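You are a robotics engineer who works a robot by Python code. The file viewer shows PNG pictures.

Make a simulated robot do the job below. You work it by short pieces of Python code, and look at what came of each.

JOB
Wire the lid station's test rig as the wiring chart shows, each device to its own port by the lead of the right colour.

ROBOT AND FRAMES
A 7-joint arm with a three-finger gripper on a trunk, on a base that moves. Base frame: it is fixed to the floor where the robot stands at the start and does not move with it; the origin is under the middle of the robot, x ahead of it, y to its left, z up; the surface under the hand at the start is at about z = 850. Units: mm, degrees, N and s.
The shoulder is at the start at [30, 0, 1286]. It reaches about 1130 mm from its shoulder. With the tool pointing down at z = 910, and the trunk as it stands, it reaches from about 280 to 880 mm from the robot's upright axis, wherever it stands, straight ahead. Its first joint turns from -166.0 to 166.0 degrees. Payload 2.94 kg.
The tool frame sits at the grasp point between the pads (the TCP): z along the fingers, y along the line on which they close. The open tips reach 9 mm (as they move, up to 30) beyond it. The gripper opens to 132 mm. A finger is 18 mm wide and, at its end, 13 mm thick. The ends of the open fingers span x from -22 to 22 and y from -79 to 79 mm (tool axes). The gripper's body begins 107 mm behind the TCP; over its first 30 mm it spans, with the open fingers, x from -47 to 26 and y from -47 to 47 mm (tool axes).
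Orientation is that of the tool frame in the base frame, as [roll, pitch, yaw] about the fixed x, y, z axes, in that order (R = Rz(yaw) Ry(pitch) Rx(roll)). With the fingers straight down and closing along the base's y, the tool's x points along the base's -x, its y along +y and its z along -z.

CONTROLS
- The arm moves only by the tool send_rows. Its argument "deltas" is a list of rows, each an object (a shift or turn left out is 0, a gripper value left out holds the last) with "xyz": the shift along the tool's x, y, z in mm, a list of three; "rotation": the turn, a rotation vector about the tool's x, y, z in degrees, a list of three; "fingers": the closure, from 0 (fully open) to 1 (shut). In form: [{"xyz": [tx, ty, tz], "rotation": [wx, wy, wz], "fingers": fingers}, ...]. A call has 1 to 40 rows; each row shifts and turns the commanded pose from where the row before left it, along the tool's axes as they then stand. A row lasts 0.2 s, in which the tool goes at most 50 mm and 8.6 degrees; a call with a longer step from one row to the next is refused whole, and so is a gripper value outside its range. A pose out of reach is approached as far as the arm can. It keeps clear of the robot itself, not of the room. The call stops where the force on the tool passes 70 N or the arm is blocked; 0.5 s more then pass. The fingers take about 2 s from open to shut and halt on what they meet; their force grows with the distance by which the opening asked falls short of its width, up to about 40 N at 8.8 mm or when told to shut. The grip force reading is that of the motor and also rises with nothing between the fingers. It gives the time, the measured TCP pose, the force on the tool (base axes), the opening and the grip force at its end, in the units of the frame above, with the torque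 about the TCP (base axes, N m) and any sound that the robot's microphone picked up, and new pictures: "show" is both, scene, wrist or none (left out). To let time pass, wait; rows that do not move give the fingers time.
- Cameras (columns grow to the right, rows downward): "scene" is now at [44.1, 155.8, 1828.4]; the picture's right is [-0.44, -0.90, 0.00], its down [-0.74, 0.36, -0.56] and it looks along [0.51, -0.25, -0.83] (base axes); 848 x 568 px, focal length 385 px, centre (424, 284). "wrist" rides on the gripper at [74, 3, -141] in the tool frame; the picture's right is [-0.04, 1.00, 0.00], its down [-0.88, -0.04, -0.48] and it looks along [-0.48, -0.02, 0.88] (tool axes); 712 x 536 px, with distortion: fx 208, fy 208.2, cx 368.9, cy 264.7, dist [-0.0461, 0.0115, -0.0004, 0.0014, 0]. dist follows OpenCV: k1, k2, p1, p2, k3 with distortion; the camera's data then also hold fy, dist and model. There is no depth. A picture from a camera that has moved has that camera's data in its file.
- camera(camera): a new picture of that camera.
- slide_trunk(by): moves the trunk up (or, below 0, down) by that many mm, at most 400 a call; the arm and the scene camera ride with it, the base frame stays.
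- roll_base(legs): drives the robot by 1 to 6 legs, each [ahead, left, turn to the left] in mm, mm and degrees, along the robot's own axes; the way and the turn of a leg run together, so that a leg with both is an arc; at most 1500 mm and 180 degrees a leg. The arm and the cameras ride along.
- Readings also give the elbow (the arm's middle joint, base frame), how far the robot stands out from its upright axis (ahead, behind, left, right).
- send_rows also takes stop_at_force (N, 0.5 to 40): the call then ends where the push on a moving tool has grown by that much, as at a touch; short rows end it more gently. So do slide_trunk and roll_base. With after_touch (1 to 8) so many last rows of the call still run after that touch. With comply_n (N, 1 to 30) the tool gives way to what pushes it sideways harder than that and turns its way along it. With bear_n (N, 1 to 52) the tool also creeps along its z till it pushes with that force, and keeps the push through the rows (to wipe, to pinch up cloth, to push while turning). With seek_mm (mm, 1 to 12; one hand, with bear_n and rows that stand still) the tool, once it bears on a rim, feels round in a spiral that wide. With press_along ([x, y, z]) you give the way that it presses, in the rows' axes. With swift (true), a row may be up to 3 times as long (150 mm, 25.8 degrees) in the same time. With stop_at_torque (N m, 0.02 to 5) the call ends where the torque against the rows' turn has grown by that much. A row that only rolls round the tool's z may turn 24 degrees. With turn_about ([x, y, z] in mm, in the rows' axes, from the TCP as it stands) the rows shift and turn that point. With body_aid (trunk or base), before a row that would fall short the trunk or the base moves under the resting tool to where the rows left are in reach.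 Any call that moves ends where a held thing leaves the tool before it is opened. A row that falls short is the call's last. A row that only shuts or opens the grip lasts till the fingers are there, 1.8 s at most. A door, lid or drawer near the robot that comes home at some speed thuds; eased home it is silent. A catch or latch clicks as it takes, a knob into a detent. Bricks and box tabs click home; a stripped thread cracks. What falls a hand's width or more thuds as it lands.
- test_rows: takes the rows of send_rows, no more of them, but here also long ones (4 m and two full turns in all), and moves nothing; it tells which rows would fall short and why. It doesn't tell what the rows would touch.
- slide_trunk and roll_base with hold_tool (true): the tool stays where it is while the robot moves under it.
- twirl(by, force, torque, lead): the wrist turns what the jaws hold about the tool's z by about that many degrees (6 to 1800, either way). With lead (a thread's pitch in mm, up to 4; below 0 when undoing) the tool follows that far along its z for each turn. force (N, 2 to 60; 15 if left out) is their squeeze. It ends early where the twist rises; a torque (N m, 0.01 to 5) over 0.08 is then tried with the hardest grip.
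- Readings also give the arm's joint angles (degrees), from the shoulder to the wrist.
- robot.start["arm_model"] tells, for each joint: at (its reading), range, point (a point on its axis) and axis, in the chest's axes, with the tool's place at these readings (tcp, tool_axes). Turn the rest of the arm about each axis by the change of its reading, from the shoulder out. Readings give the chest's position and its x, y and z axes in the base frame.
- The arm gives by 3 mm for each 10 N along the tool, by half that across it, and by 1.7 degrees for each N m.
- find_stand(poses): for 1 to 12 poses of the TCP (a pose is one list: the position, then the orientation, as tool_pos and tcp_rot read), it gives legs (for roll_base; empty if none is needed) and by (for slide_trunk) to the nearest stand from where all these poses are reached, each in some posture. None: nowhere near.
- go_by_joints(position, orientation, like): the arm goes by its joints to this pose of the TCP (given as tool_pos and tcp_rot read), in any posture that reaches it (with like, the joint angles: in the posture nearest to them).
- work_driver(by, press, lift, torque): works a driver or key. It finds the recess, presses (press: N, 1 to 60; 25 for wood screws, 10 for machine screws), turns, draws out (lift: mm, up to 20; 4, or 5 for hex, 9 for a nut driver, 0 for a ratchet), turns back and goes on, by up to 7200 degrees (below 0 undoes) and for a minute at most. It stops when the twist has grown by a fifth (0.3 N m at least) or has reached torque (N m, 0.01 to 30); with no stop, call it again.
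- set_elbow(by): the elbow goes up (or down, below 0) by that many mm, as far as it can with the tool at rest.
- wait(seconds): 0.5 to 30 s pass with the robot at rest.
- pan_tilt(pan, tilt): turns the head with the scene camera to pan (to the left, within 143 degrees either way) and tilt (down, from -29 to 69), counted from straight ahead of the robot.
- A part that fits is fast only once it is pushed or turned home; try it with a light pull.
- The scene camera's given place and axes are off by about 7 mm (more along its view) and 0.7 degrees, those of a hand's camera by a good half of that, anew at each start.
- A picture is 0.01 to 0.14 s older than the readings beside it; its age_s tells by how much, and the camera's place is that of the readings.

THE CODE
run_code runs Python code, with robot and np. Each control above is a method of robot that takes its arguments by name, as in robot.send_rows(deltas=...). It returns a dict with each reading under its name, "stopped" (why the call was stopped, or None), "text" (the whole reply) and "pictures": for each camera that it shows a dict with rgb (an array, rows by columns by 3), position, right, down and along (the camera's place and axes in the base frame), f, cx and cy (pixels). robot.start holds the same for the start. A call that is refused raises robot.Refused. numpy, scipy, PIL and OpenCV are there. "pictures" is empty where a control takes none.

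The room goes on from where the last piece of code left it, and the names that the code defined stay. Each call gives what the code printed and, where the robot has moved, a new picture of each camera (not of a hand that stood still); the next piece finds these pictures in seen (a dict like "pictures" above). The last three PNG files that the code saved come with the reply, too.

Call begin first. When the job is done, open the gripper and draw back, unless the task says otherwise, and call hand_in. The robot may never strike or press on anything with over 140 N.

Request:
begin()

```text
The code runs in /workdir/runs/start0.
time: 0.0
tool_pos: [441.5, -235.1, 1248.2]
tcp_rot: [-180.0, -0.1, 179.9]
contact_force: [-0.6, -0.7, 0.8]
torque: [0.0, -0.01, 0.01]
grip_width: 132.0
finger_force: 0.1
joint angles: [30.1, -1.9, 19.9, 105.2, 0.1, 56.7, -30.1]
elbow: [115.4, -52.8, 1707.1]
trunk travel left (down, up): [-350.0, 190.0]
robot x, y, heading: [0.8, -2.2, 0.0]
stands out: [504.0, 270.0, 272.0, 324.0]
chest position: [4.3, -1.0, 1285.9]
chest axes: [[1.0, 0.0, -0.0031], [0.0, 1.0, 0.0005], [0.0031, -0.0005, 1.0]]
head pan, tilt: [-25.8, 55.6]
at 0 s; pictures: scene, wrist
```

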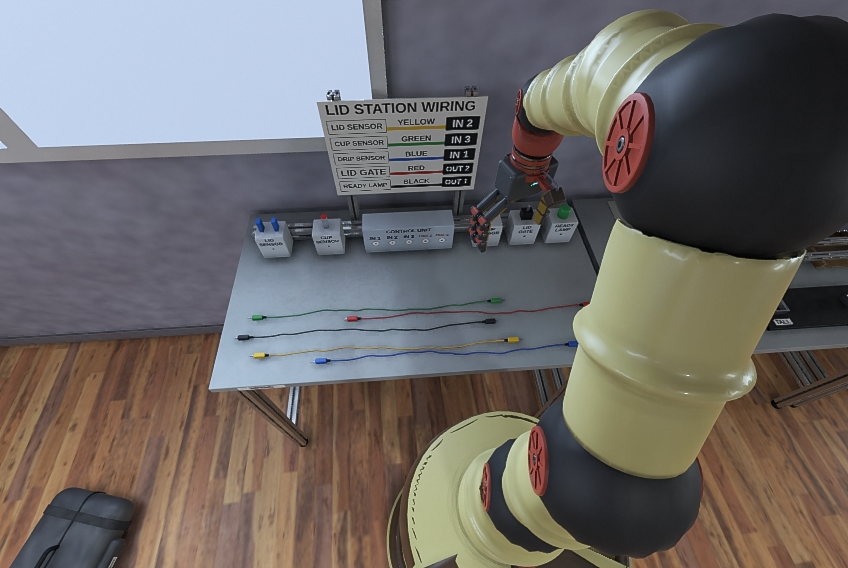

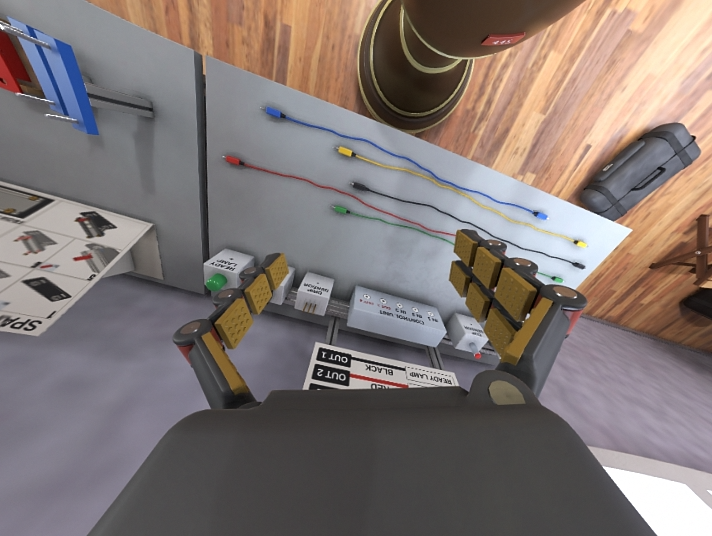

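```python
from PIL import Image
import cv2, json
s=robot.start
for k,v in s.items():
    if k not in('pictures',): print(k, v)
for k,p in s['pictures'].items():
    print(k,{a:b for a,b in p.items() if a!='rgb'})
def crop(img,x0,y0,x1,y1,sc,name):
    im=Image.fromarray(np.asarray(img)).crop((x0,y0,x1,y1)).resize((int((x1-x0)*sc),int((y1-y0)*sc)),Image.LANCZOS); im.save(name)
crop(s['pictures']['scene']['rgb'],220,80,620,400,3.5,'a.png')
crop(s['pictures']['wrist']['rgb'],190,80,620,400,3.2,'b.png')
```

```text
stopped None
text time: 0.0
tool_pos: [441.5, -235.1, 1248.2]
tcp_rot: [-180.0, -0.1, 179.9]
contact_force: [-0.6, -0.7, 0.8]
torque: [0.0, -0.01, 0.01]
grip_width: 132.0
finger_force: 0.1
joint angles: [30.1, -1.9, 19.9, 105.2, 0.1, 56.7, -30.1]
elbow: [115.4, -52.8, 1707.1]
trunk travel left (down, up): [-350.0, 190.0]
robot x, y, heading: [0.8, -2.2, 0.0]
stands out: [504.0, 270.0, 272.0, 324.0]
chest position: [4.3, -1.0, 1285.9]
chest axes: [[1.0, 0.0, -0.0031], [0.0, 1.0, 0.0005], [0.0031, -0.0005, 1.0]]
head pan, tilt: [-25.8, 55.6]
time 0.0
tool_pos [441.5, -235.1, 1248.2]
tcp_rot [-180.0, -0.1, 179.9]
contact_force [-0.6, -0.7, 0.8]
torque [0.0, -0.01, 0.01]
grip_width 132.0
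finger_force 0.1
joint angles [30.1, -1.9, 19.9, 105.2, 0.1, 56.7, -30.1]
elbow [115.4, -52.8, 1707.1]
trunk travel left (down, up) [-350.0, 190.0]
robot x, y, heading [0.8, -2.2, 0.0]
stands out [504.0, 270.0, 272.0, 324.0]
chest position [4.3, -1.0, 1285.9]
chest axes [[1.0, 0.0, -0.0031], [0.0, 1.0, 0.0005], [0.0031, -0.0005, 1.0]]
head pan, tilt [-25.8, 55.6]
arm_model {'at': [30.07, -1.91, 19.95, 105.2, 0.06, 56.67, -30.1], 'range': [[-164.0, 164.0], [-84.0, 118.0], [-26.0, 95.0], [2.0, 147.0], [-164.0, 164.0], [-115.0, 115.0], [-172.0, 172.0]], 'point': [[26.6, 0.6, -176.8], [26.0, 0.7, 1.2], [18.9, 4.5, 224.6], [112.4, -49.9, 424.7], [227.9, -116.7, 387.4], [431.5, -234.4, 234.2], [431.9, -234.4, 164.2]], 'axis': [[0.0031, -0.0005, -1.0], [0.5011, 0.8654, 0.0011], [0.5011, 0.8654, 0.0011], [0.5011, 0.8654, 0.0011], [0.7255, -0.4194, -0.5457], [0.5016, 0.8651, 0.002], [0.005, -0.0006, -1.0]], 'slides': [False, False, False, False, False, False, False], 'tcp': [432.9, -234.5, -33.8], 'tool_axes': [[-1.0, 0.0, -0.005], [0.0, 1.0, -0.0006], [0.005, -0.0006, -1.0]]}
scene {'position': array([  44.1,  155.8, 1828.4]), 'right': array([-4.357e-01, -9.001e-01,  9.000e-04]), 'down': array([-0.7441,  0.3597, -0.5629]), 'along': array([ 0.5064, -0.2459, -0.8265]), 'f': 384.9, 'cx': 424.0, 'cy': 284.0, 'age_s': 0.042}
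wrist {'position': array([ 368.4, -233. , 1388.9]), 'right': array([4.320e-02, 9.991e-01, 7.000e-04]), 'down': array([ 0.8793, -0.0384,  0.4747]), 'along': array([ 0.4743, -0.0199, -0.8802]), 'f': 208.0, 'cx': 368.9, 'cy': 264.7, 'fy': 208.2, 'dist': array([-0.0461,  0.0115, -0.0004,  0.0014,  0.    ]), 'model': 'radial', 'age_s': 0.04}
at 0 s; pictures: a.png, b.png
```

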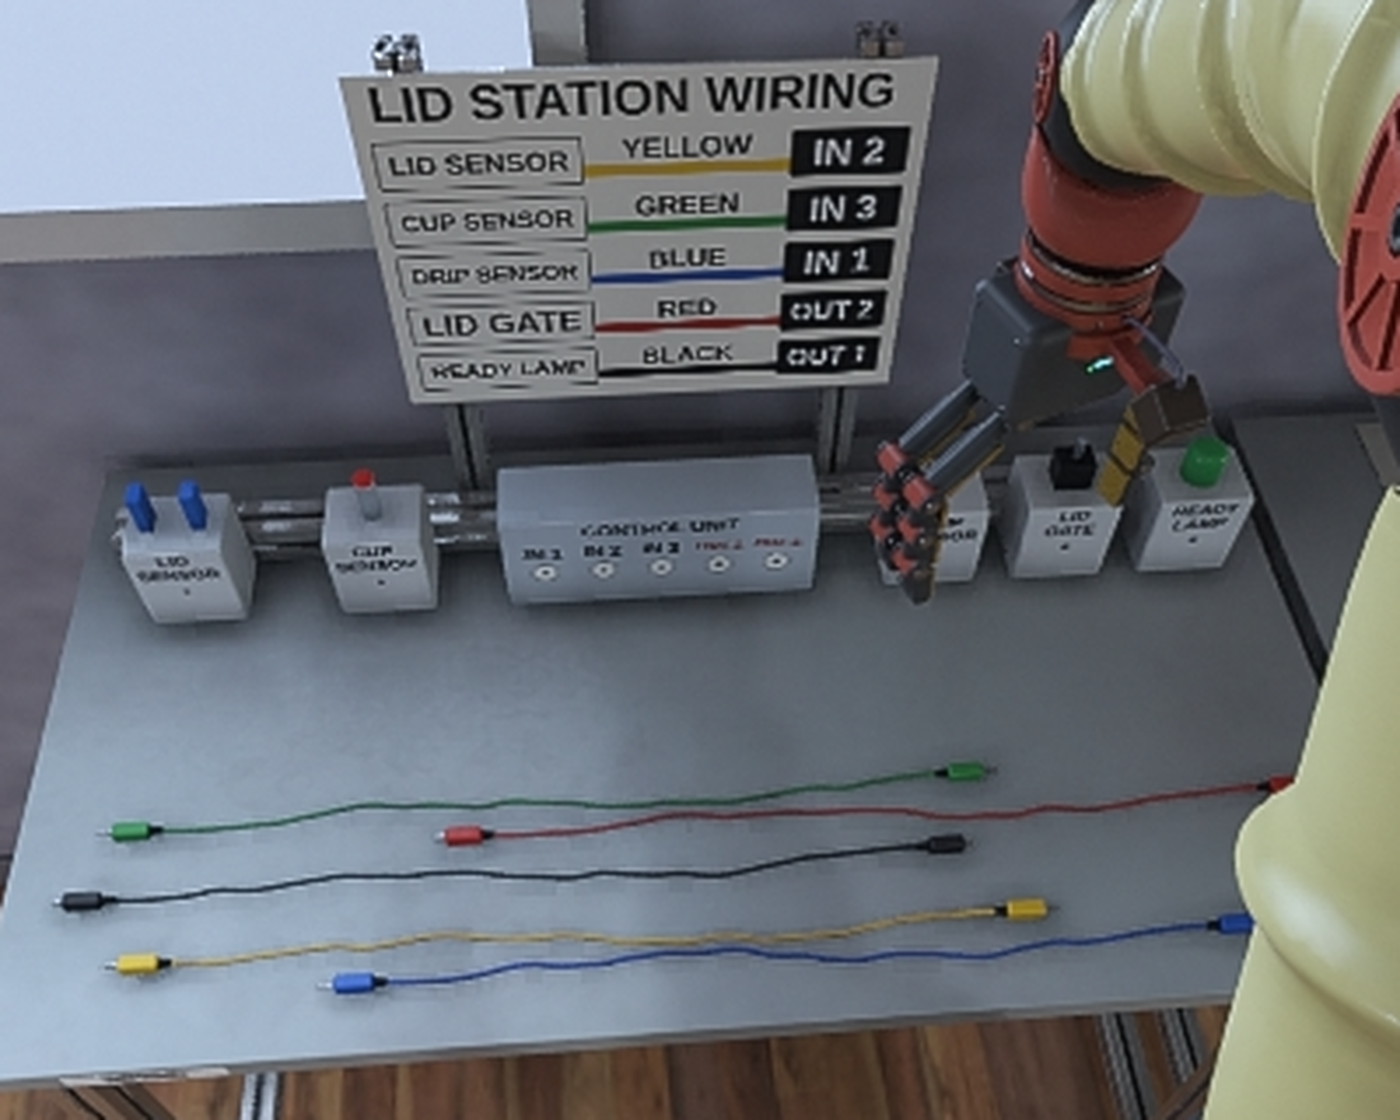

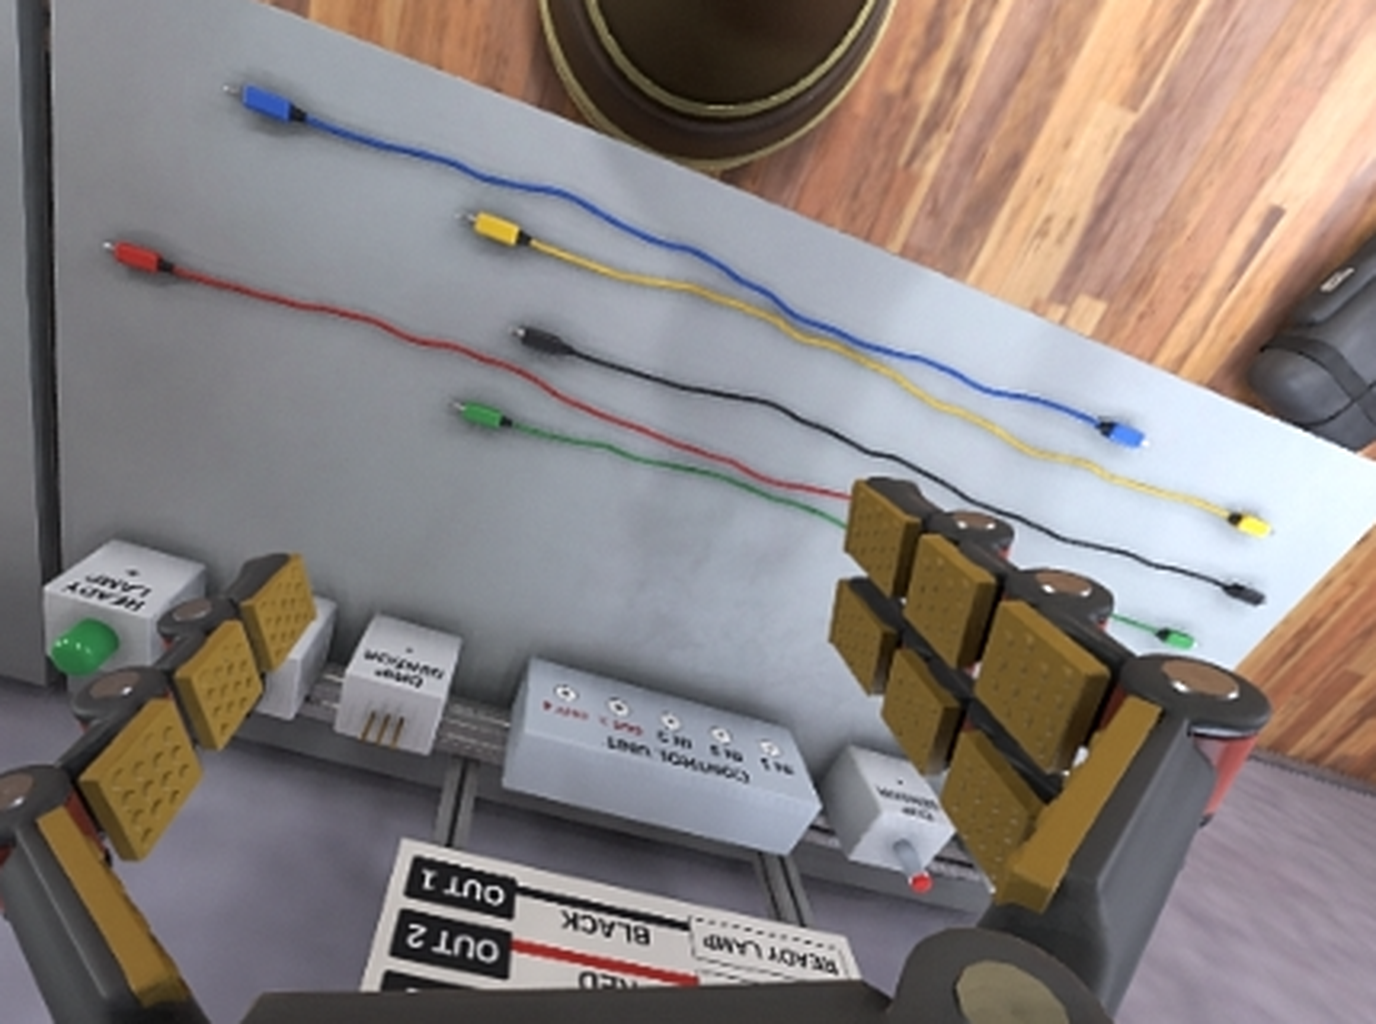

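```python
from scipy.spatial.transform import Rotation as Rot
np.set_printoptions(precision=2,suppress=True,linewidth=150)
def ray(p,u,v):
    if 'dist' in p and p['dist'] is not None:
        K=np.array([[p['f'],0,p['cx']],[0,p.get('fy',p['f']),p['cy']],[0,0,1.]])
        x,y=cv2.undistortPointsIter(np.array([[[u,v]]],float),K,np.array(p['dist'],float),None,None,(cv2.TERM_CRITERIA_COUNT|cv2.TERM_CRITERIA_EPS,50,1e-10))[0,0]
    else:
        x=(u-p['cx'])/p['f']; y=(v-p['cy'])/p['f']
    d=np.array(p['along'])+x*np.array(p['right'])+y*np.array(p['down'])
    return np.array(p['position'],float), d/np.linalg.norm(d)
def onz(p,u,v,z):
    o,d=ray(p,u,v); return o+d*(z-o[2])/d[2]
def proj(p,P):
    P=np.atleast_2d(P)-np.array(p['position'])
    X=np.stack([P@p['right'],P@p['down'],P@p['along']],1)
    x=X[:,0]/X[:,2]; y=X[:,1]/X[:,2]
    if 'dist' in p and p['dist'] is not None:
        k1,k2,p1,p2,k3=p['dist']; r2=x*x+y*y; f=1+k1*r2+k2*r2*r2+k3*r2**3
        x,y=x*f+2*p1*x*y+p2*(r2+2*x*x), y*f+p1*(r2+2*y*y)+2*p2*x*y
    return np.stack([p['cx']+p['f']*x,p['cy']+p.get('fy',p['f'])*y],1)
def tri(obs):
    A=np.zeros((3,3));b=np.zeros(3);rs=[]
    for p,u,v in obs:
        o,d=ray(p,u,v);M=np.eye(3)-np.outer(d,d);A+=M;b+=M@o;rs.append((o,M))
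    X=np.linalg.solve(A,b)
    return X,[float(np.linalg.norm(M@(X-o))) for o,M in rs]
S0=s['pictures']['scene'];W0=s['pictures']['wrist']
sc=lambda x,y:(220+x/3.5-.5,80+y/3.5-.5)
wr=lambda x,y:(190+x/3.2-.5,80+y/3.2-.5)
pairs={'greenL':((131,831),(1178,638)),'greenR':((966,771),(483,414)),'blackL':((82,901),(1243,593)),'blackR':((945,844),(545,341)),
'yelL':((137,964),(1252,525)),'yelR':((1027,908),(496,229)),'blueL':((353,983),(1126,435)),
'in1':((545,573),(769,748)),'in2':((603,569),(720,735)),'in3':((661,566),(670,721)),'o1':((718,564),(618,706)),'o2':((776,561),(566,692)),
'cup':((381,582),(900,782)),'lamp':((1193,539),(133,572))}
for k,(a,b) in pairs.items():
    print(k,*tri([(S0,*sc(*a)),(W0,*wr(*b))]))
for nm,uv in {'tfl':(209,390),'tfr':(570,366),'tbl':(251,213),'tbr':(570,200)}.items(): print(nm,onz(S0,*uv,850))
```

```text
greenL [743.53 351.29 849.31] [6.135950967835987, 6.135950967835896]
greenR [ 498.48 -309.81  841.58] [5.2380258105544995, 5.238025810554493]
blackL [697.89 401.07 845.39] [6.864317958447593, 6.864317958447881]
blackR [ 443.65 -255.12  844.78] [5.405367506305214, 5.405367506305329]
yelL [622.68 372.14 849.87] [5.653217644771995, 5.653217644772127]
yelR [ 364.45 -284.63  846.55] [6.026904993744301, 6.026904993744096]
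blueL [534.95 225.16 849.65] [5.244467412399864, 5.244467412399689]
in1 [837.08 -54.94 873.94] [3.1364216372829476, 3.1364216372825853]
in2 [ 819.41 -105.47  872.11] [3.387924549736948, 3.3879245497371158]
in3 [ 800.64 -155.95  870.36] [3.4731536480194833, 3.473153648019582]
o1 [ 784.34 -207.03  864.4 ] [3.527361189626323, 3.5273611896262596]
o2 [ 763.99 -257.54  865.04] [3.1555048820931706, 3.1555048820931444]
cup [885.35  85.22 881.12] [3.6809960678881444, 3.6809960678882425]
lamp [ 584.31 -585.84  925.43] [5.718410380181955, 5.718410380182046]
tfl [586.94 510.43 850.  ]
tfr [ 232.94 -372.34  850.  ]
tbl [1180.03  280.71  850.  ]
tbr [ 744.57 -770.45  850.  ]
at 0 s; pictures: none, as the robot has not moved
```

```python
import time
TH=np.radians(-21.5)
def setframe(th):
    global TH,Nv,Uv,Zv,T
    TH=th;Nv=np.array([np.cos(th),np.sin(th),0]);Uv=np.array([-np.sin(th),np.cos(th),0]);Zv=np.array([0,0,1.]);T=np.stack([Nv,Uv,Zv],1)
setframe(TH)
toT=lambda P:np.asarray(P,float)@T
toB=lambda p:np.asarray(p,float)@T.T
last=dict(s)
def upd(r):
    global last
    last=r; return r
def pose(r=None):
    r=r or last
    return np.array(r['tool_pos'],float),Rot.from_euler('xyz',r['tcp_rot'],degrees=True).as_matrix()
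def Rtool(yaw=0,tilt=0,roll=0):
    # yaw about z in the bench frame; 0: tool -x points to the rig. tilt>0: fingers lean to point toward tool-forward
    return T@Rot.from_euler('z',yaw,degrees=True).as_matrix()@Rot.from_euler('x',roll,degrees=True).as_matrix()@Rot.from_euler('y',-tilt,degrees=True).as_matrix()@np.diag([-1.,1,-1])
def mkrows(P0,R0,P1,R1,step=30,rstep=6,fingers=None,nmin=1):
    rv=Rot.from_matrix(R0.T@R1).as_rotvec()
    n=int(max(nmin,np.ceil(np.linalg.norm(P1-P0)/step),np.ceil(np.degrees(np.linalg.norm(rv))/rstep)))
    rows=[];R=R0.copy();dR=Rot.from_rotvec(rv/n).as_matrix()
    for i in range(n):
        row={'xyz':[float(a) for a in R.T@((P1-P0)/n)],'rotation':[float(a) for a in np.degrees(rv/n)]}
        if fingers is not None: row['fingers']=float(fingers)
        rows.append(row);R=R@dR
    return rows
def status(r=None,tag=''):
    r=r or last
    P,R=pose(r)
    E=Rot.from_matrix(T.T@R@np.diag([-1.,1,-1])).as_euler('ZXY',degrees=True)
    print(tag,'t',r['time'],'T',toT(P),'yaw/roll/tilt',np.array([E[0],E[1],-E[2]]),'F',toT(r['contact_force']),'w',r['grip_width'],'gf',r['finger_force'],'stop',r['stopped'], ('SOUND '+str([l for l in r['text'].split('\n') if 'sound' in l.lower() or 'heard' in l.lower()])) if ('sound' in r['text'].lower() or 'heard' in r['text'].lower()) else '')
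def move(p=None,R=None,fingers=None,step=30,rstep=6,show=None,quiet=False,**kw):
    P0,R0=pose()
    P1=P0 if p is None else toB(p); R1=R0 if R is None else R
    rows=mkrows(P0,R0,P1,R1,step,rstep,fingers)
    while rows:
        ch=rows[:40];rows=rows[40:]
        a=dict(kw)
        if show and not rows: a['show']=show
        r=upd(robot.send_rows(deltas=ch,**a))
        if r['stopped']: break
    if not quiet or r['stopped']: status(r)
    return r
def test(p,R):
    P0,R0=pose(); return robot.test_rows(deltas=mkrows(P0,R0,toB(p),R,45,8)[:40])['text']
r=upd(robot.roll_base(legs=[[0,0,-21.5]]));print(r['text'])
r=upd(robot.pan_tilt(pan=0,tilt=55));print(r['text']);status()
```

```text
time: 1.7
tool_pos: [325.1, -380.4, 1248.5]
tcp_rot: [179.9, -0.2, 158.5]
contact_force: [0.2, -0.2, 0.4]
torque: [0.0, 0.03, -0.01]
grip_width: 132.0
finger_force: 0.0
joint angles: [30.0, -1.9, 19.9, 105.2, 0.1, 56.7, -30.1]
elbow: [91.5, -91.5, 1709.7]
trunk travel left (down, up): [-350.0, 190.0]
robot x, y, heading: [-0.1, -2.0, -21.9]
stands out: [505.0, 286.0, 273.0, 324.0]
chest position: [3.4, -1.1, 1285.8]
chest axes: [[0.9306, -0.3659, -0.0032], [0.3659, 0.9307, 0.0003], [0.0028, -0.0014, 1.0]]
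head pan, tilt: [-25.8, 55.6]
time: 3.0
tool_pos: [325.1, -380.3, 1248.5]
tcp_rot: [179.9, -0.1, 158.6]
contact_force: [0.6, -0.1, 0.3]
torque: [-0.02, 0.0, 0.01]
grip_width: 132.0
finger_force: 0.0
joint angles: [30.0, -1.9, 19.9, 105.2, 0.1, 56.7, -30.1]
elbow: [90.3, -92.8, 1706.9]
trunk travel left (down, up): [-350.0, 190.0]
robot x, y, heading: [-0.0, -2.0, -21.8]
stands out: [505.0, 286.0, 270.0, 324.0]
chest position: [3.2, -1.4, 1285.8]
chest axes: [[0.9309, -0.3652, -0.0031], [0.3652, 0.9309, 0.0005], [0.0027, -0.0016, 1.0]]
head pan, tilt: [0.1, 55.0]
 t 3.0 T [ 441.86 -234.69 1248.5 ] yaw/roll/tilt [ 0.1  0.1 -0.1] F [0.59 0.13 0.3 ] w 132.0 gf 0.0 stop None
at 3 s; pictures: scene, wrist
```

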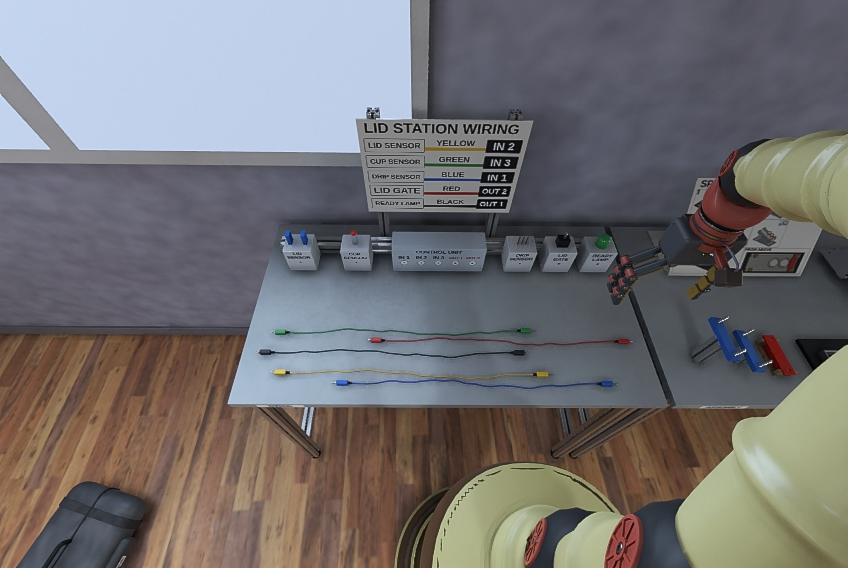

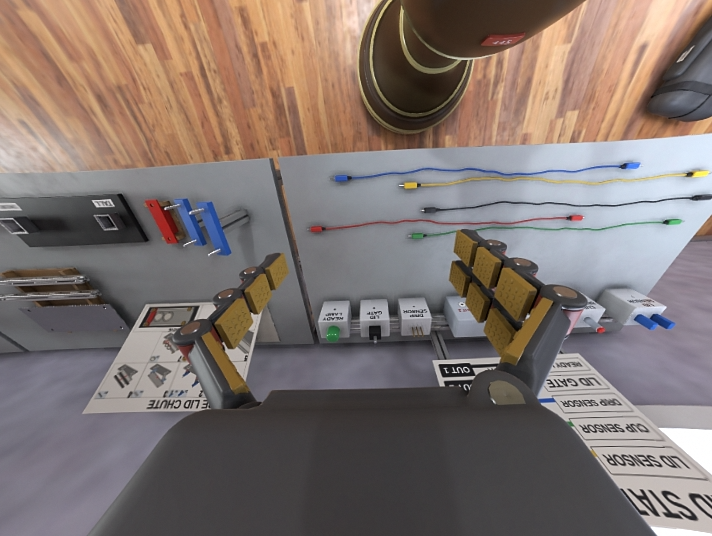

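```python
S1=seen['scene']
for nm,uv in {'tfl':(228,404),'tfr':(667,406)}.items(): print(nm,toT(onz(S1,*uv,850)))
print(test([640,150,1020],Rtool(0,0)))
print(test([780,150,900],Rtool(0,0)))
print(test([780,150,900],Rtool(0,15)))
print(test([780,550,900],Rtool(0,15)))
def view(p,name,box=None,sc=2,rot=True):
    img=np.asarray(p['rgb'])
    H,W=img.shape[:2]
    x0,y0,x1,y1=box or (0,0,W,H)
    im=Image.fromarray(img).crop((x0,y0,x1,y1)).resize((int((x1-x0)*sc),int((y1-y0)*sc)),Image.BICUBIC)
    if rot: im=im.rotate(180)
    im.save(name)
r=move([640,150,1030],Rtool(0,0),show='wrist');print(r['text'])
view(r['pictures']['wrist'],'a.png')
```

```text
tfl [358.93 689.65 850.  ]
tfr [ 356.53 -425.97  850.  ]
every row is in reach
every row is in reach
every row is in reach
would fall short: row 21 (row 21: the arm is stretched; short by 20.0 mm and 0.0 degrees; no clear posture reaches the last pose from here; it does with the base 71.0 mm ahead and 71.0 to the left; it does with the tool turned by [11.0, -27.0, 6.0] degrees about the base axes; with body_aid the robot looks for a place from which the rows are in reach)
 t 7.5 T [ 639.29  150.04 1029.1 ] yaw/roll/tilt [ 0.1  0.  -0.1] F [ 0.43 -0.26 -0.9 ] w 132.0 gf 0.0 stop None 
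time: 7.5
tool_pos: [649.8, -94.7, 1029.1]
tcp_rot: [-180.0, -0.1, 158.6]
contact_force: [0.3, -0.4, -0.9]
torque: [0.01, -0.03, -0.02]
grip_width: 132.0
finger_force: 0.0
joint angles: [-13.6, 28.5, 25.7, 83.7, 0.1, 41.9, 13.5]
elbow: [336.4, -54.9, 1580.2]
joints allow a turn about the tool's z of: [150.0, -180.0]
trunk travel left (down, up): [-350.0, 190.0]
robot x, y, heading: [-0.0, -2.0, -21.8]
stands out: [700.0, 286.0, 274.0, 270.0]
chest position: [7.4, 0.1, 1285.2]
chest axes: [[0.9309, -0.3651, -0.0054], [0.3651, 0.9309, -0.0021], [0.0058, 0.0, 1.0]]
head pan, tilt: [0.1, 55.0]
at 8 s; pictures: scene, wrist, a.png
```

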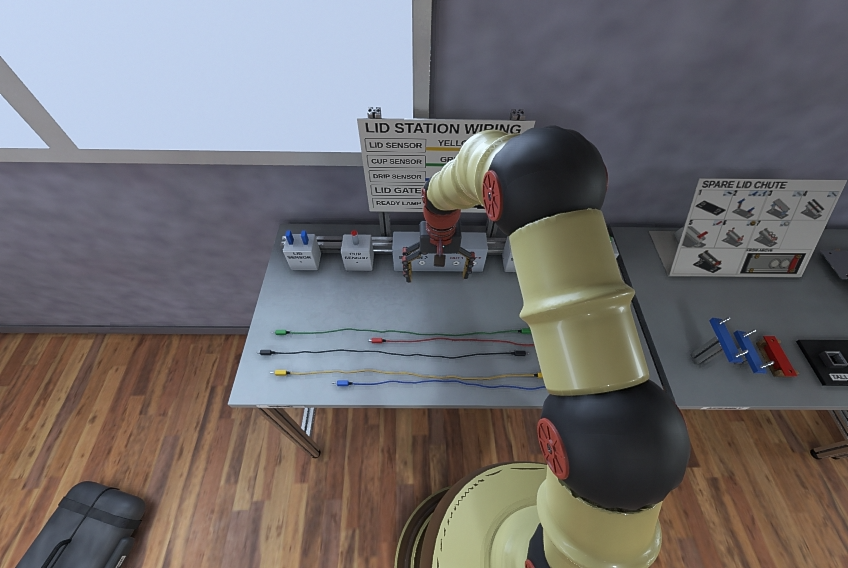

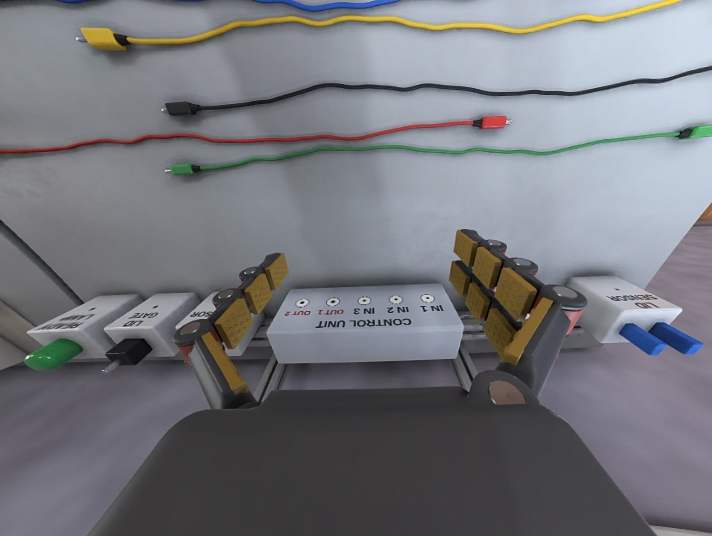

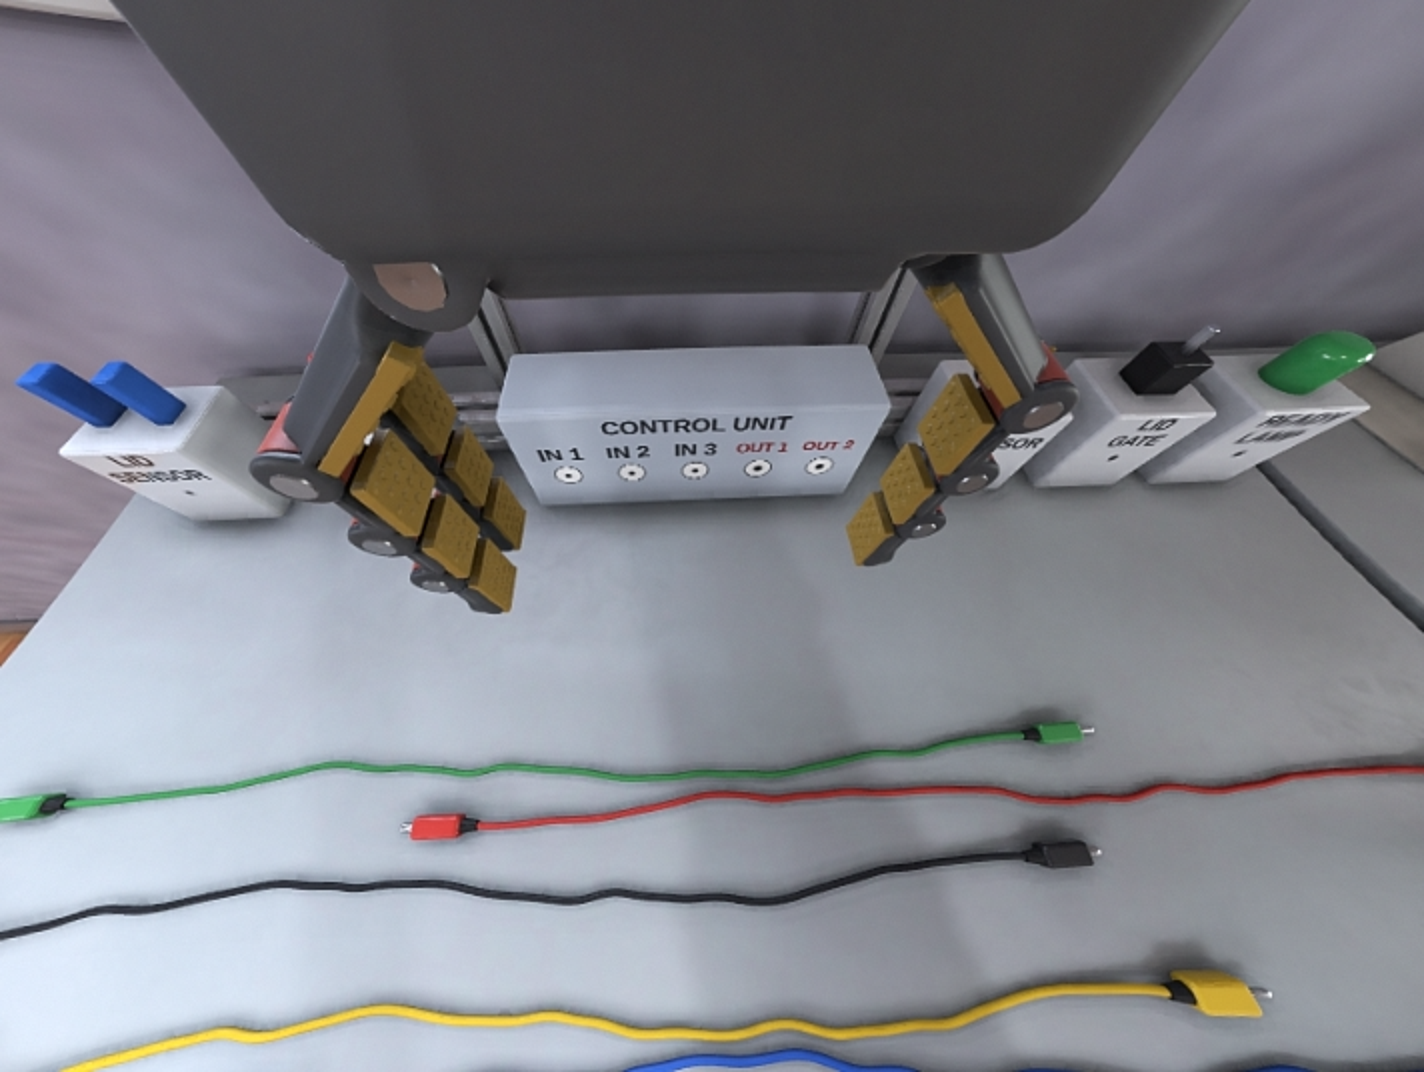

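```python
VIEWS=[]
def snap(tag='',wait=0.5):
    if wait: upd(robot.wait(seconds=wait))
    r=robot.camera(camera='wrist')
    if 'tool_pos' in r: upd(r)
    p=dict(r['pictures']['wrist']); P,R=pose(); p['P']=P;p['R']=R;p['tag']=tag;p['w']=last['grip_width']
    p['base']=last['robot x, y, heading']
    VIEWS.append(p); return p
p=snap('v0');print(last['text'])
Rc=np.stack([p['right'],p['down'],p['along']],1)
print(p['R'].T@(p['position']-p['P']));print(np.round(p['R'].T@Rc,4).tolist())
move([720,150,920],Rtool(0,0));p=snap('v1');view(p,'a.png')
move([720,150,920],Rtool(0,30));p=snap('v2');view(p,'b.png')
```

```text
time: 8.0
tool_pos: [650.1, -94.7, 1028.9]
tcp_rot: [-180.0, -0.1, 158.6]
contact_force: [-0.8, -0.2, 0.1]
mean force: [-0.8, 0.33, -0.37]
torque: [0.01, -0.03, 0.0]
grip_width: 132.0
finger_force: 0.1
joint angles: [-13.6, 28.5, 25.7, 83.6, 0.1, 42.0, 13.6]
elbow: [336.7, -52.4, 1579.8]
trunk travel left (down, up): [-350.0, 190.0]
robot x, y, heading: [-0.0, -2.0, -21.8]
stands out: [700.0, 286.0, 275.0, 270.0]
chest position: [7.6, 0.2, 1285.2]
chest axes: [[0.9309, -0.3652, -0.0055], [0.3652, 0.9309, -0.0022], [0.0059, 0.0, 1.0]]
head pan, tilt: [0.1, 55.0]
[  72.08    2.14 -140.37]
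[[-0.0426, -0.8795, -0.4739], [0.9991, -0.0374, -0.0205], [0.0001, -0.4743, 0.8804]]
 t 9.6 T [719.83 149.95 920.7 ] yaw/roll/tilt [-0.  -0.2  0.3] F [ 0.13 -0.06 -1.  ] w 132.0 gf 0.1 stop None 
 t 12.3 T [718.82 149.23 921.8 ] yaw/roll/tilt [-0.15 -0.09 30.  ] F [0.47 0.18 0.1 ] w 132.0 gf 0.0 stop None
at 13 s; pictures: scene, wrist, a.png, b.png
```

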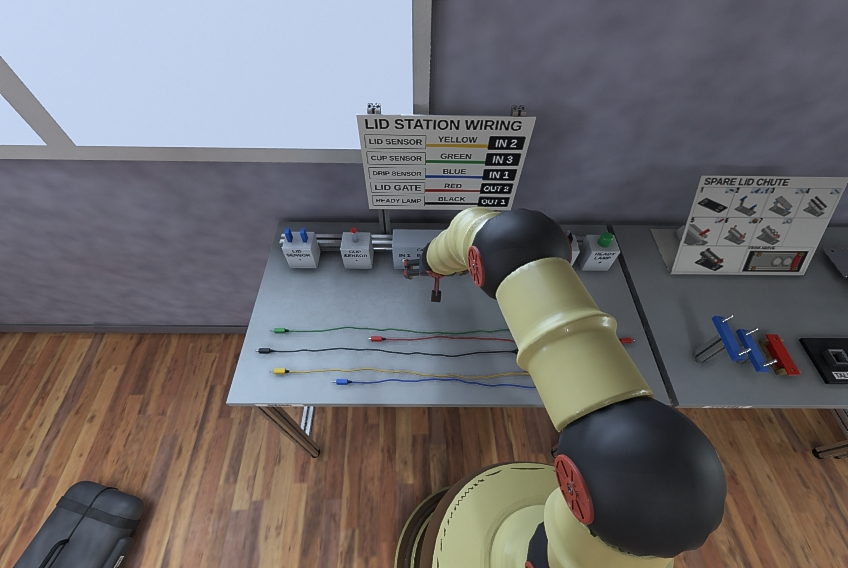

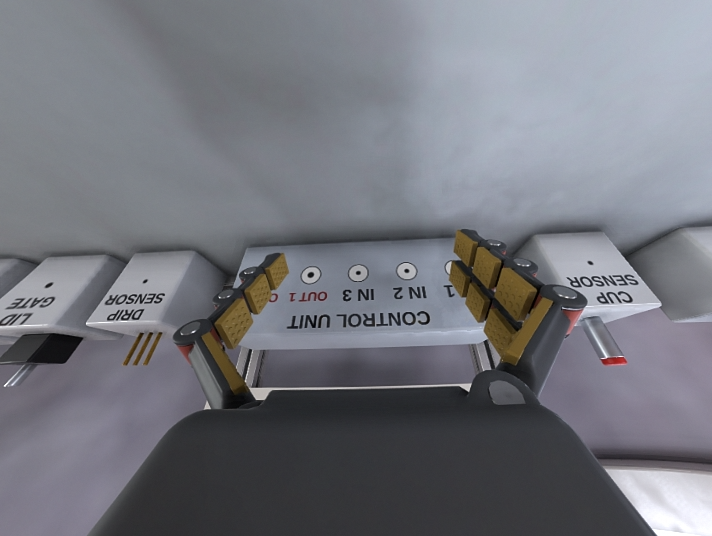

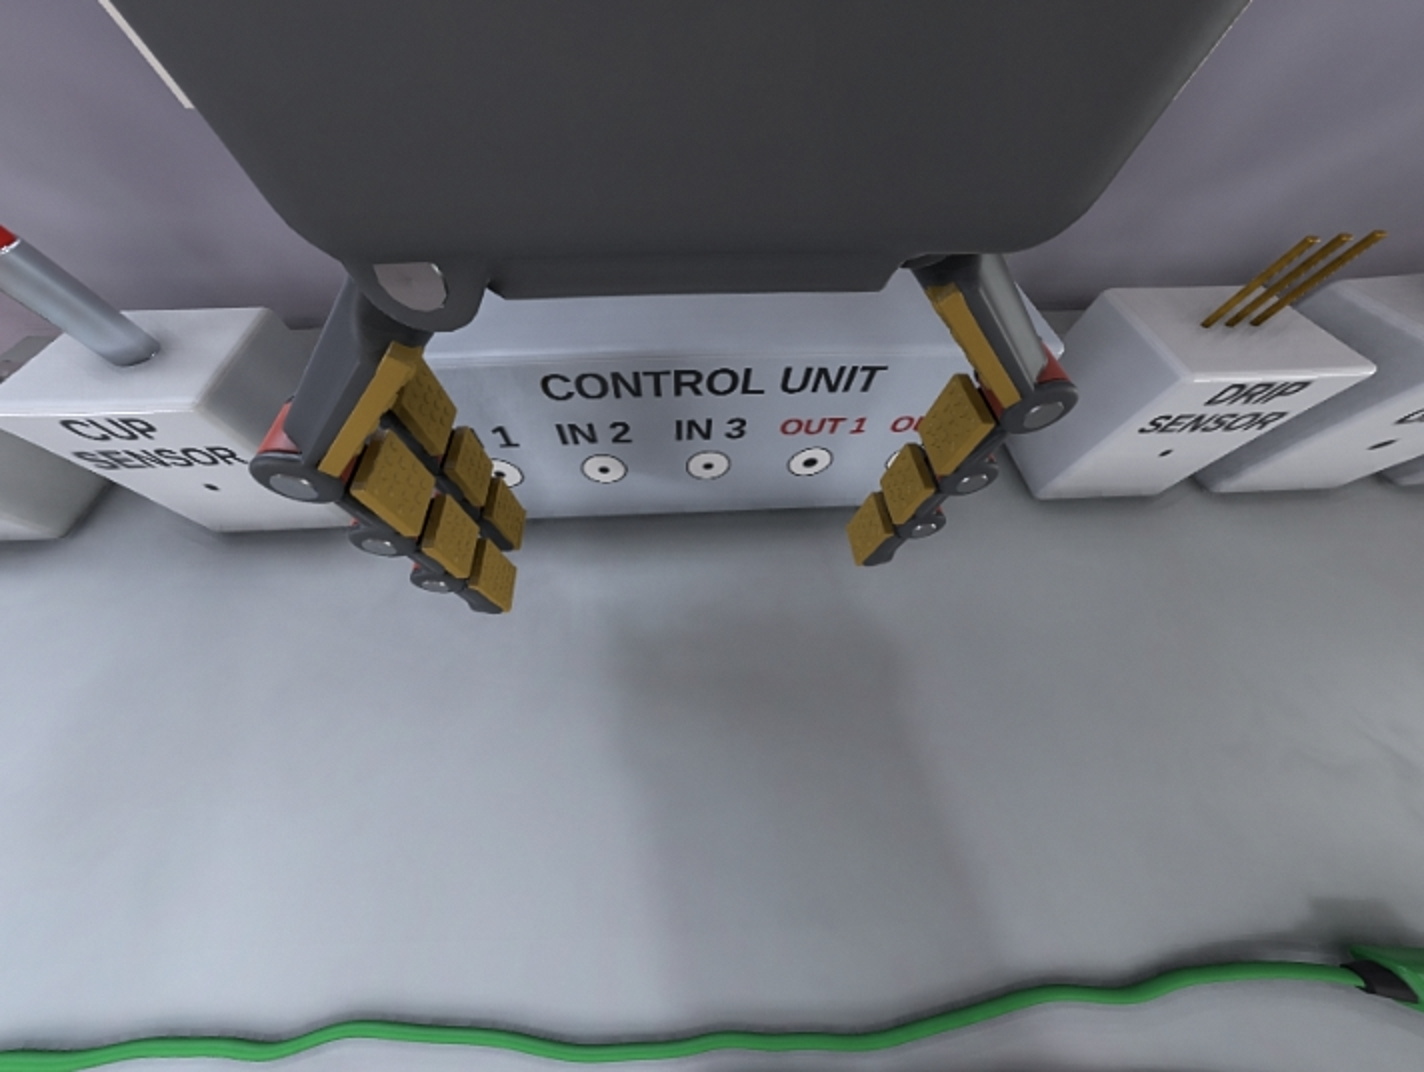

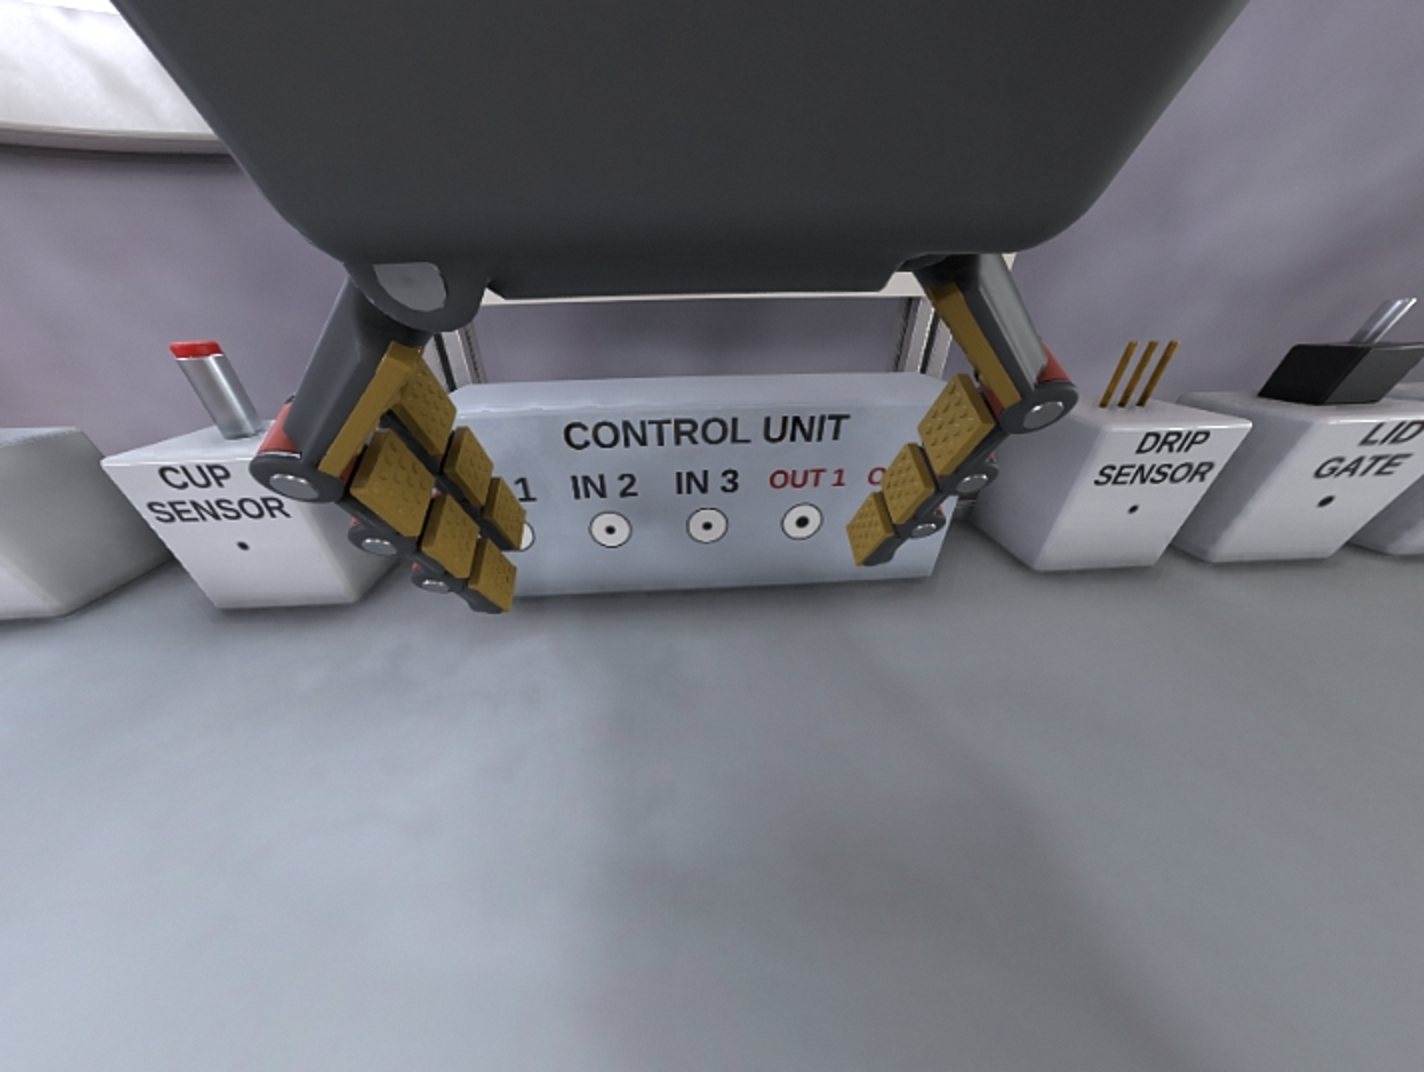

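```python
for i,(p_,y_,t_) in enumerate([([710,-20,930],0,25),([710,-150,930],0,20),([700,-100,940],-30,5),([690,30,950],35,10),([690,260,950],-40,10),([710,350,930],0,25),([690,430,930],25,20)]):
    tt=test(p_,Rtool(y_,t_))
    if 'every row' not in tt: print(p_,tt); continue
    move(p_,Rtool(y_,t_));p=snap('c%d'%i)
def mont(vs,name,cols=2,rot=True,sc=1):
    ims=[Image.fromarray(np.asarray(v['rgb'])).rotate(180 if rot else 0) for v in vs]
    w,h=ims[0].size;rows=(len(ims)+cols-1)//cols
    M=Image.new('RGB',(w*cols,h*rows))
    for i,im in enumerate(ims): M.paste(im,((i%cols)*w,(i//cols)*h))
    M.save(name)
mont(VIEWS[3:7],'a.png');mont(VIEWS[7:],'b.png')
```

```text
t 15.0 T [710.38 -18.43 927.6 ] yaw/roll/tilt [-0.2  0.  24.7] F [ 1.19 -0.28 -0.1 ] w 132.0 gf 0.0 stop None 
 t 18.2 T [ 708.69 -152.47  931.1 ] yaw/roll/tilt [ 0.1  0.  20.2] F [-0.32 -0.02 -0.2 ] w 132.0 gf 0.1 stop None 
[700, -100, 940] would fall short: row 2, 3, 4, 5 (row 2: joint 5 at its end (1 is at the shoulder); short by 9.0 mm and 6.0 degrees; another posture of the arm reaches the last pose; with body_aid the robot looks for a place from which the rows are in reach)
[690, 30, 950] would fall short: row 5 (row 5: joint 5 at its end (1 is at the shoulder); short by 9.0 mm and 2.0 degrees; another posture of the arm reaches the last pose; with body_aid the robot looks for a place from which the rows are in reach)
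[690, 260, 950] would fall short: row 2, 3, 4, 5, 6, 7, 8, 9, 10 (row 2: joint 5 at its end (1 is at the shoulder); short by 28.0 mm and 3.0 degrees; another posture of the arm reaches the last pose; with body_aid the robot looks for a place from which the rows are in reach)
[710, 350, 930] would fall short: row 4, 5, 6, 7, 8, 9, 10, 11 (row 4: joint 5 at its end (1 is at the shoulder); short by 17.0 mm and 0.0 degrees; another posture of the arm reaches the last pose; with body_aid the robot looks for a place from which the rows are in reach)
[690, 430, 930] would fall short: row 6, 7, 8, 9, 10, 11, 12, 13 (row 6: joint 5 at its end (1 is at the shoulder); short by 5.0 mm and 0.0 degrees; another posture of the arm reaches the last pose; with body_aid the robot looks for a place from which the rows are in reach)
Traceback (most recent call last):
  File "code6", line 12, in <module>
    mont(VIEWS[3:7],'a.png');mont(VIEWS[7:],'b.png')
                             ~~~~^^^^^^^^^^^^^^^^^^^
  File "code6", line 8, in mont
    w,h=ims[0].size;rows=(len(ims)+cols-1)//cols
        ~~~^^^
IndexError: list index out of range
at 19 s; pictures: scene, wrist, a.png
```

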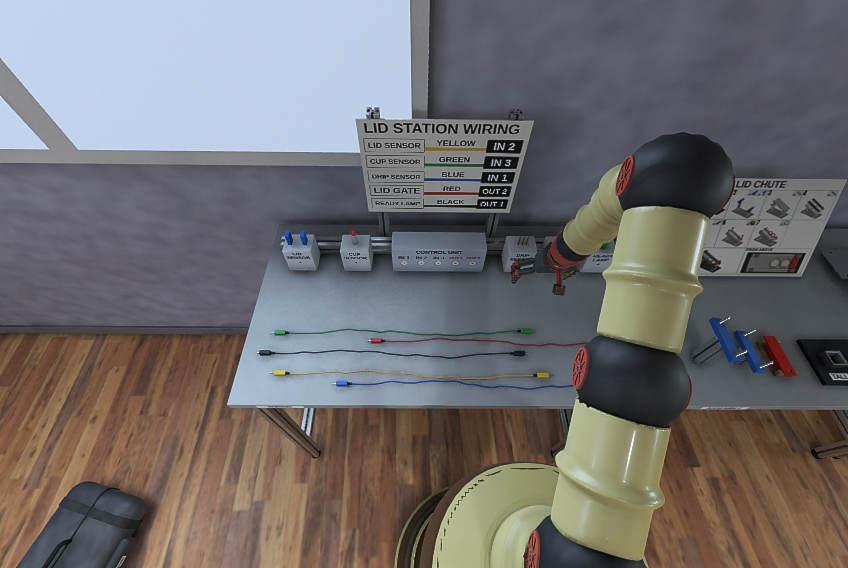

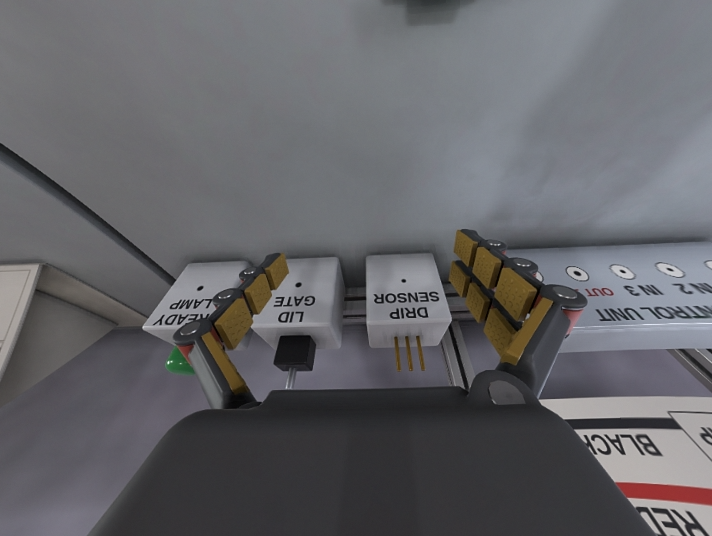

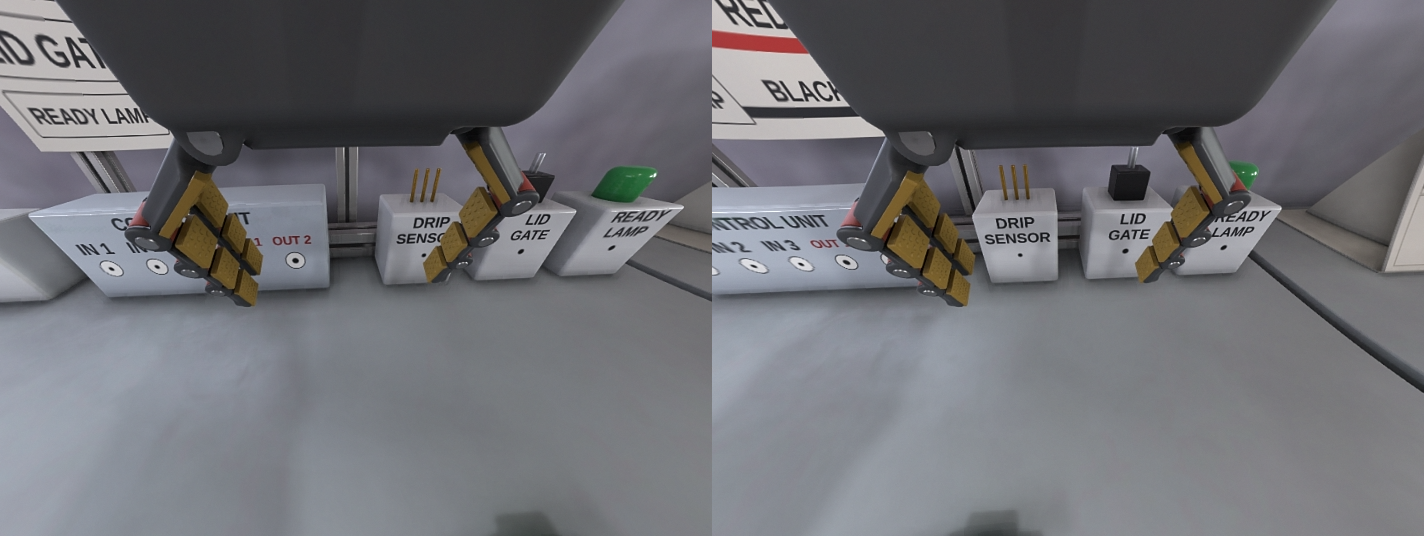

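```python
r=upd(robot.wait(seconds=0.5));print(r['text'])
print(test([640,-150,1030],Rtool(0,20)))
print(test([640,-150,1030],Rtool(0,0)))
```

```text
time: 19.3
tool_pos: [603.5, -401.6, 931.1]
tcp_rot: [180.0, 20.2, 158.6]
contact_force: [0.2, -0.3, -0.3]
mean force: [0.14, 0.25, 0.38]
torque: [0.01, -0.01, -0.06]
grip_width: 132.0
finger_force: 0.0
joint angles: [14.7, 56.4, -10.6, 107.4, -143.6, -8.6, 130.1]
elbow: [333.4, -234.2, 1536.6]
trunk travel left (down, up): [-348.0, 192.0]
robot x, y, heading: [-0.0, -2.0, -21.8]
stands out: [732.0, 286.0, 270.0, 270.0]
chest position: [6.9, -2.8, 1284.8]
chest axes: [[0.9309, -0.3652, -0.006], [0.3652, 0.9309, 0.0004], [0.0054, -0.0026, 1.0]]
head pan, tilt: [0.1, 55.0]
every row is in reach
would fall short: row 1, 2, 3 (row 1: joint 5 at its end (1 is at the shoulder); short by 11.0 mm and 2.0 degrees; another posture of the arm reaches the last pose; with body_aid the robot looks for a place from which the rows are in reach)
at 19 s; pictures: scene, wrist
```

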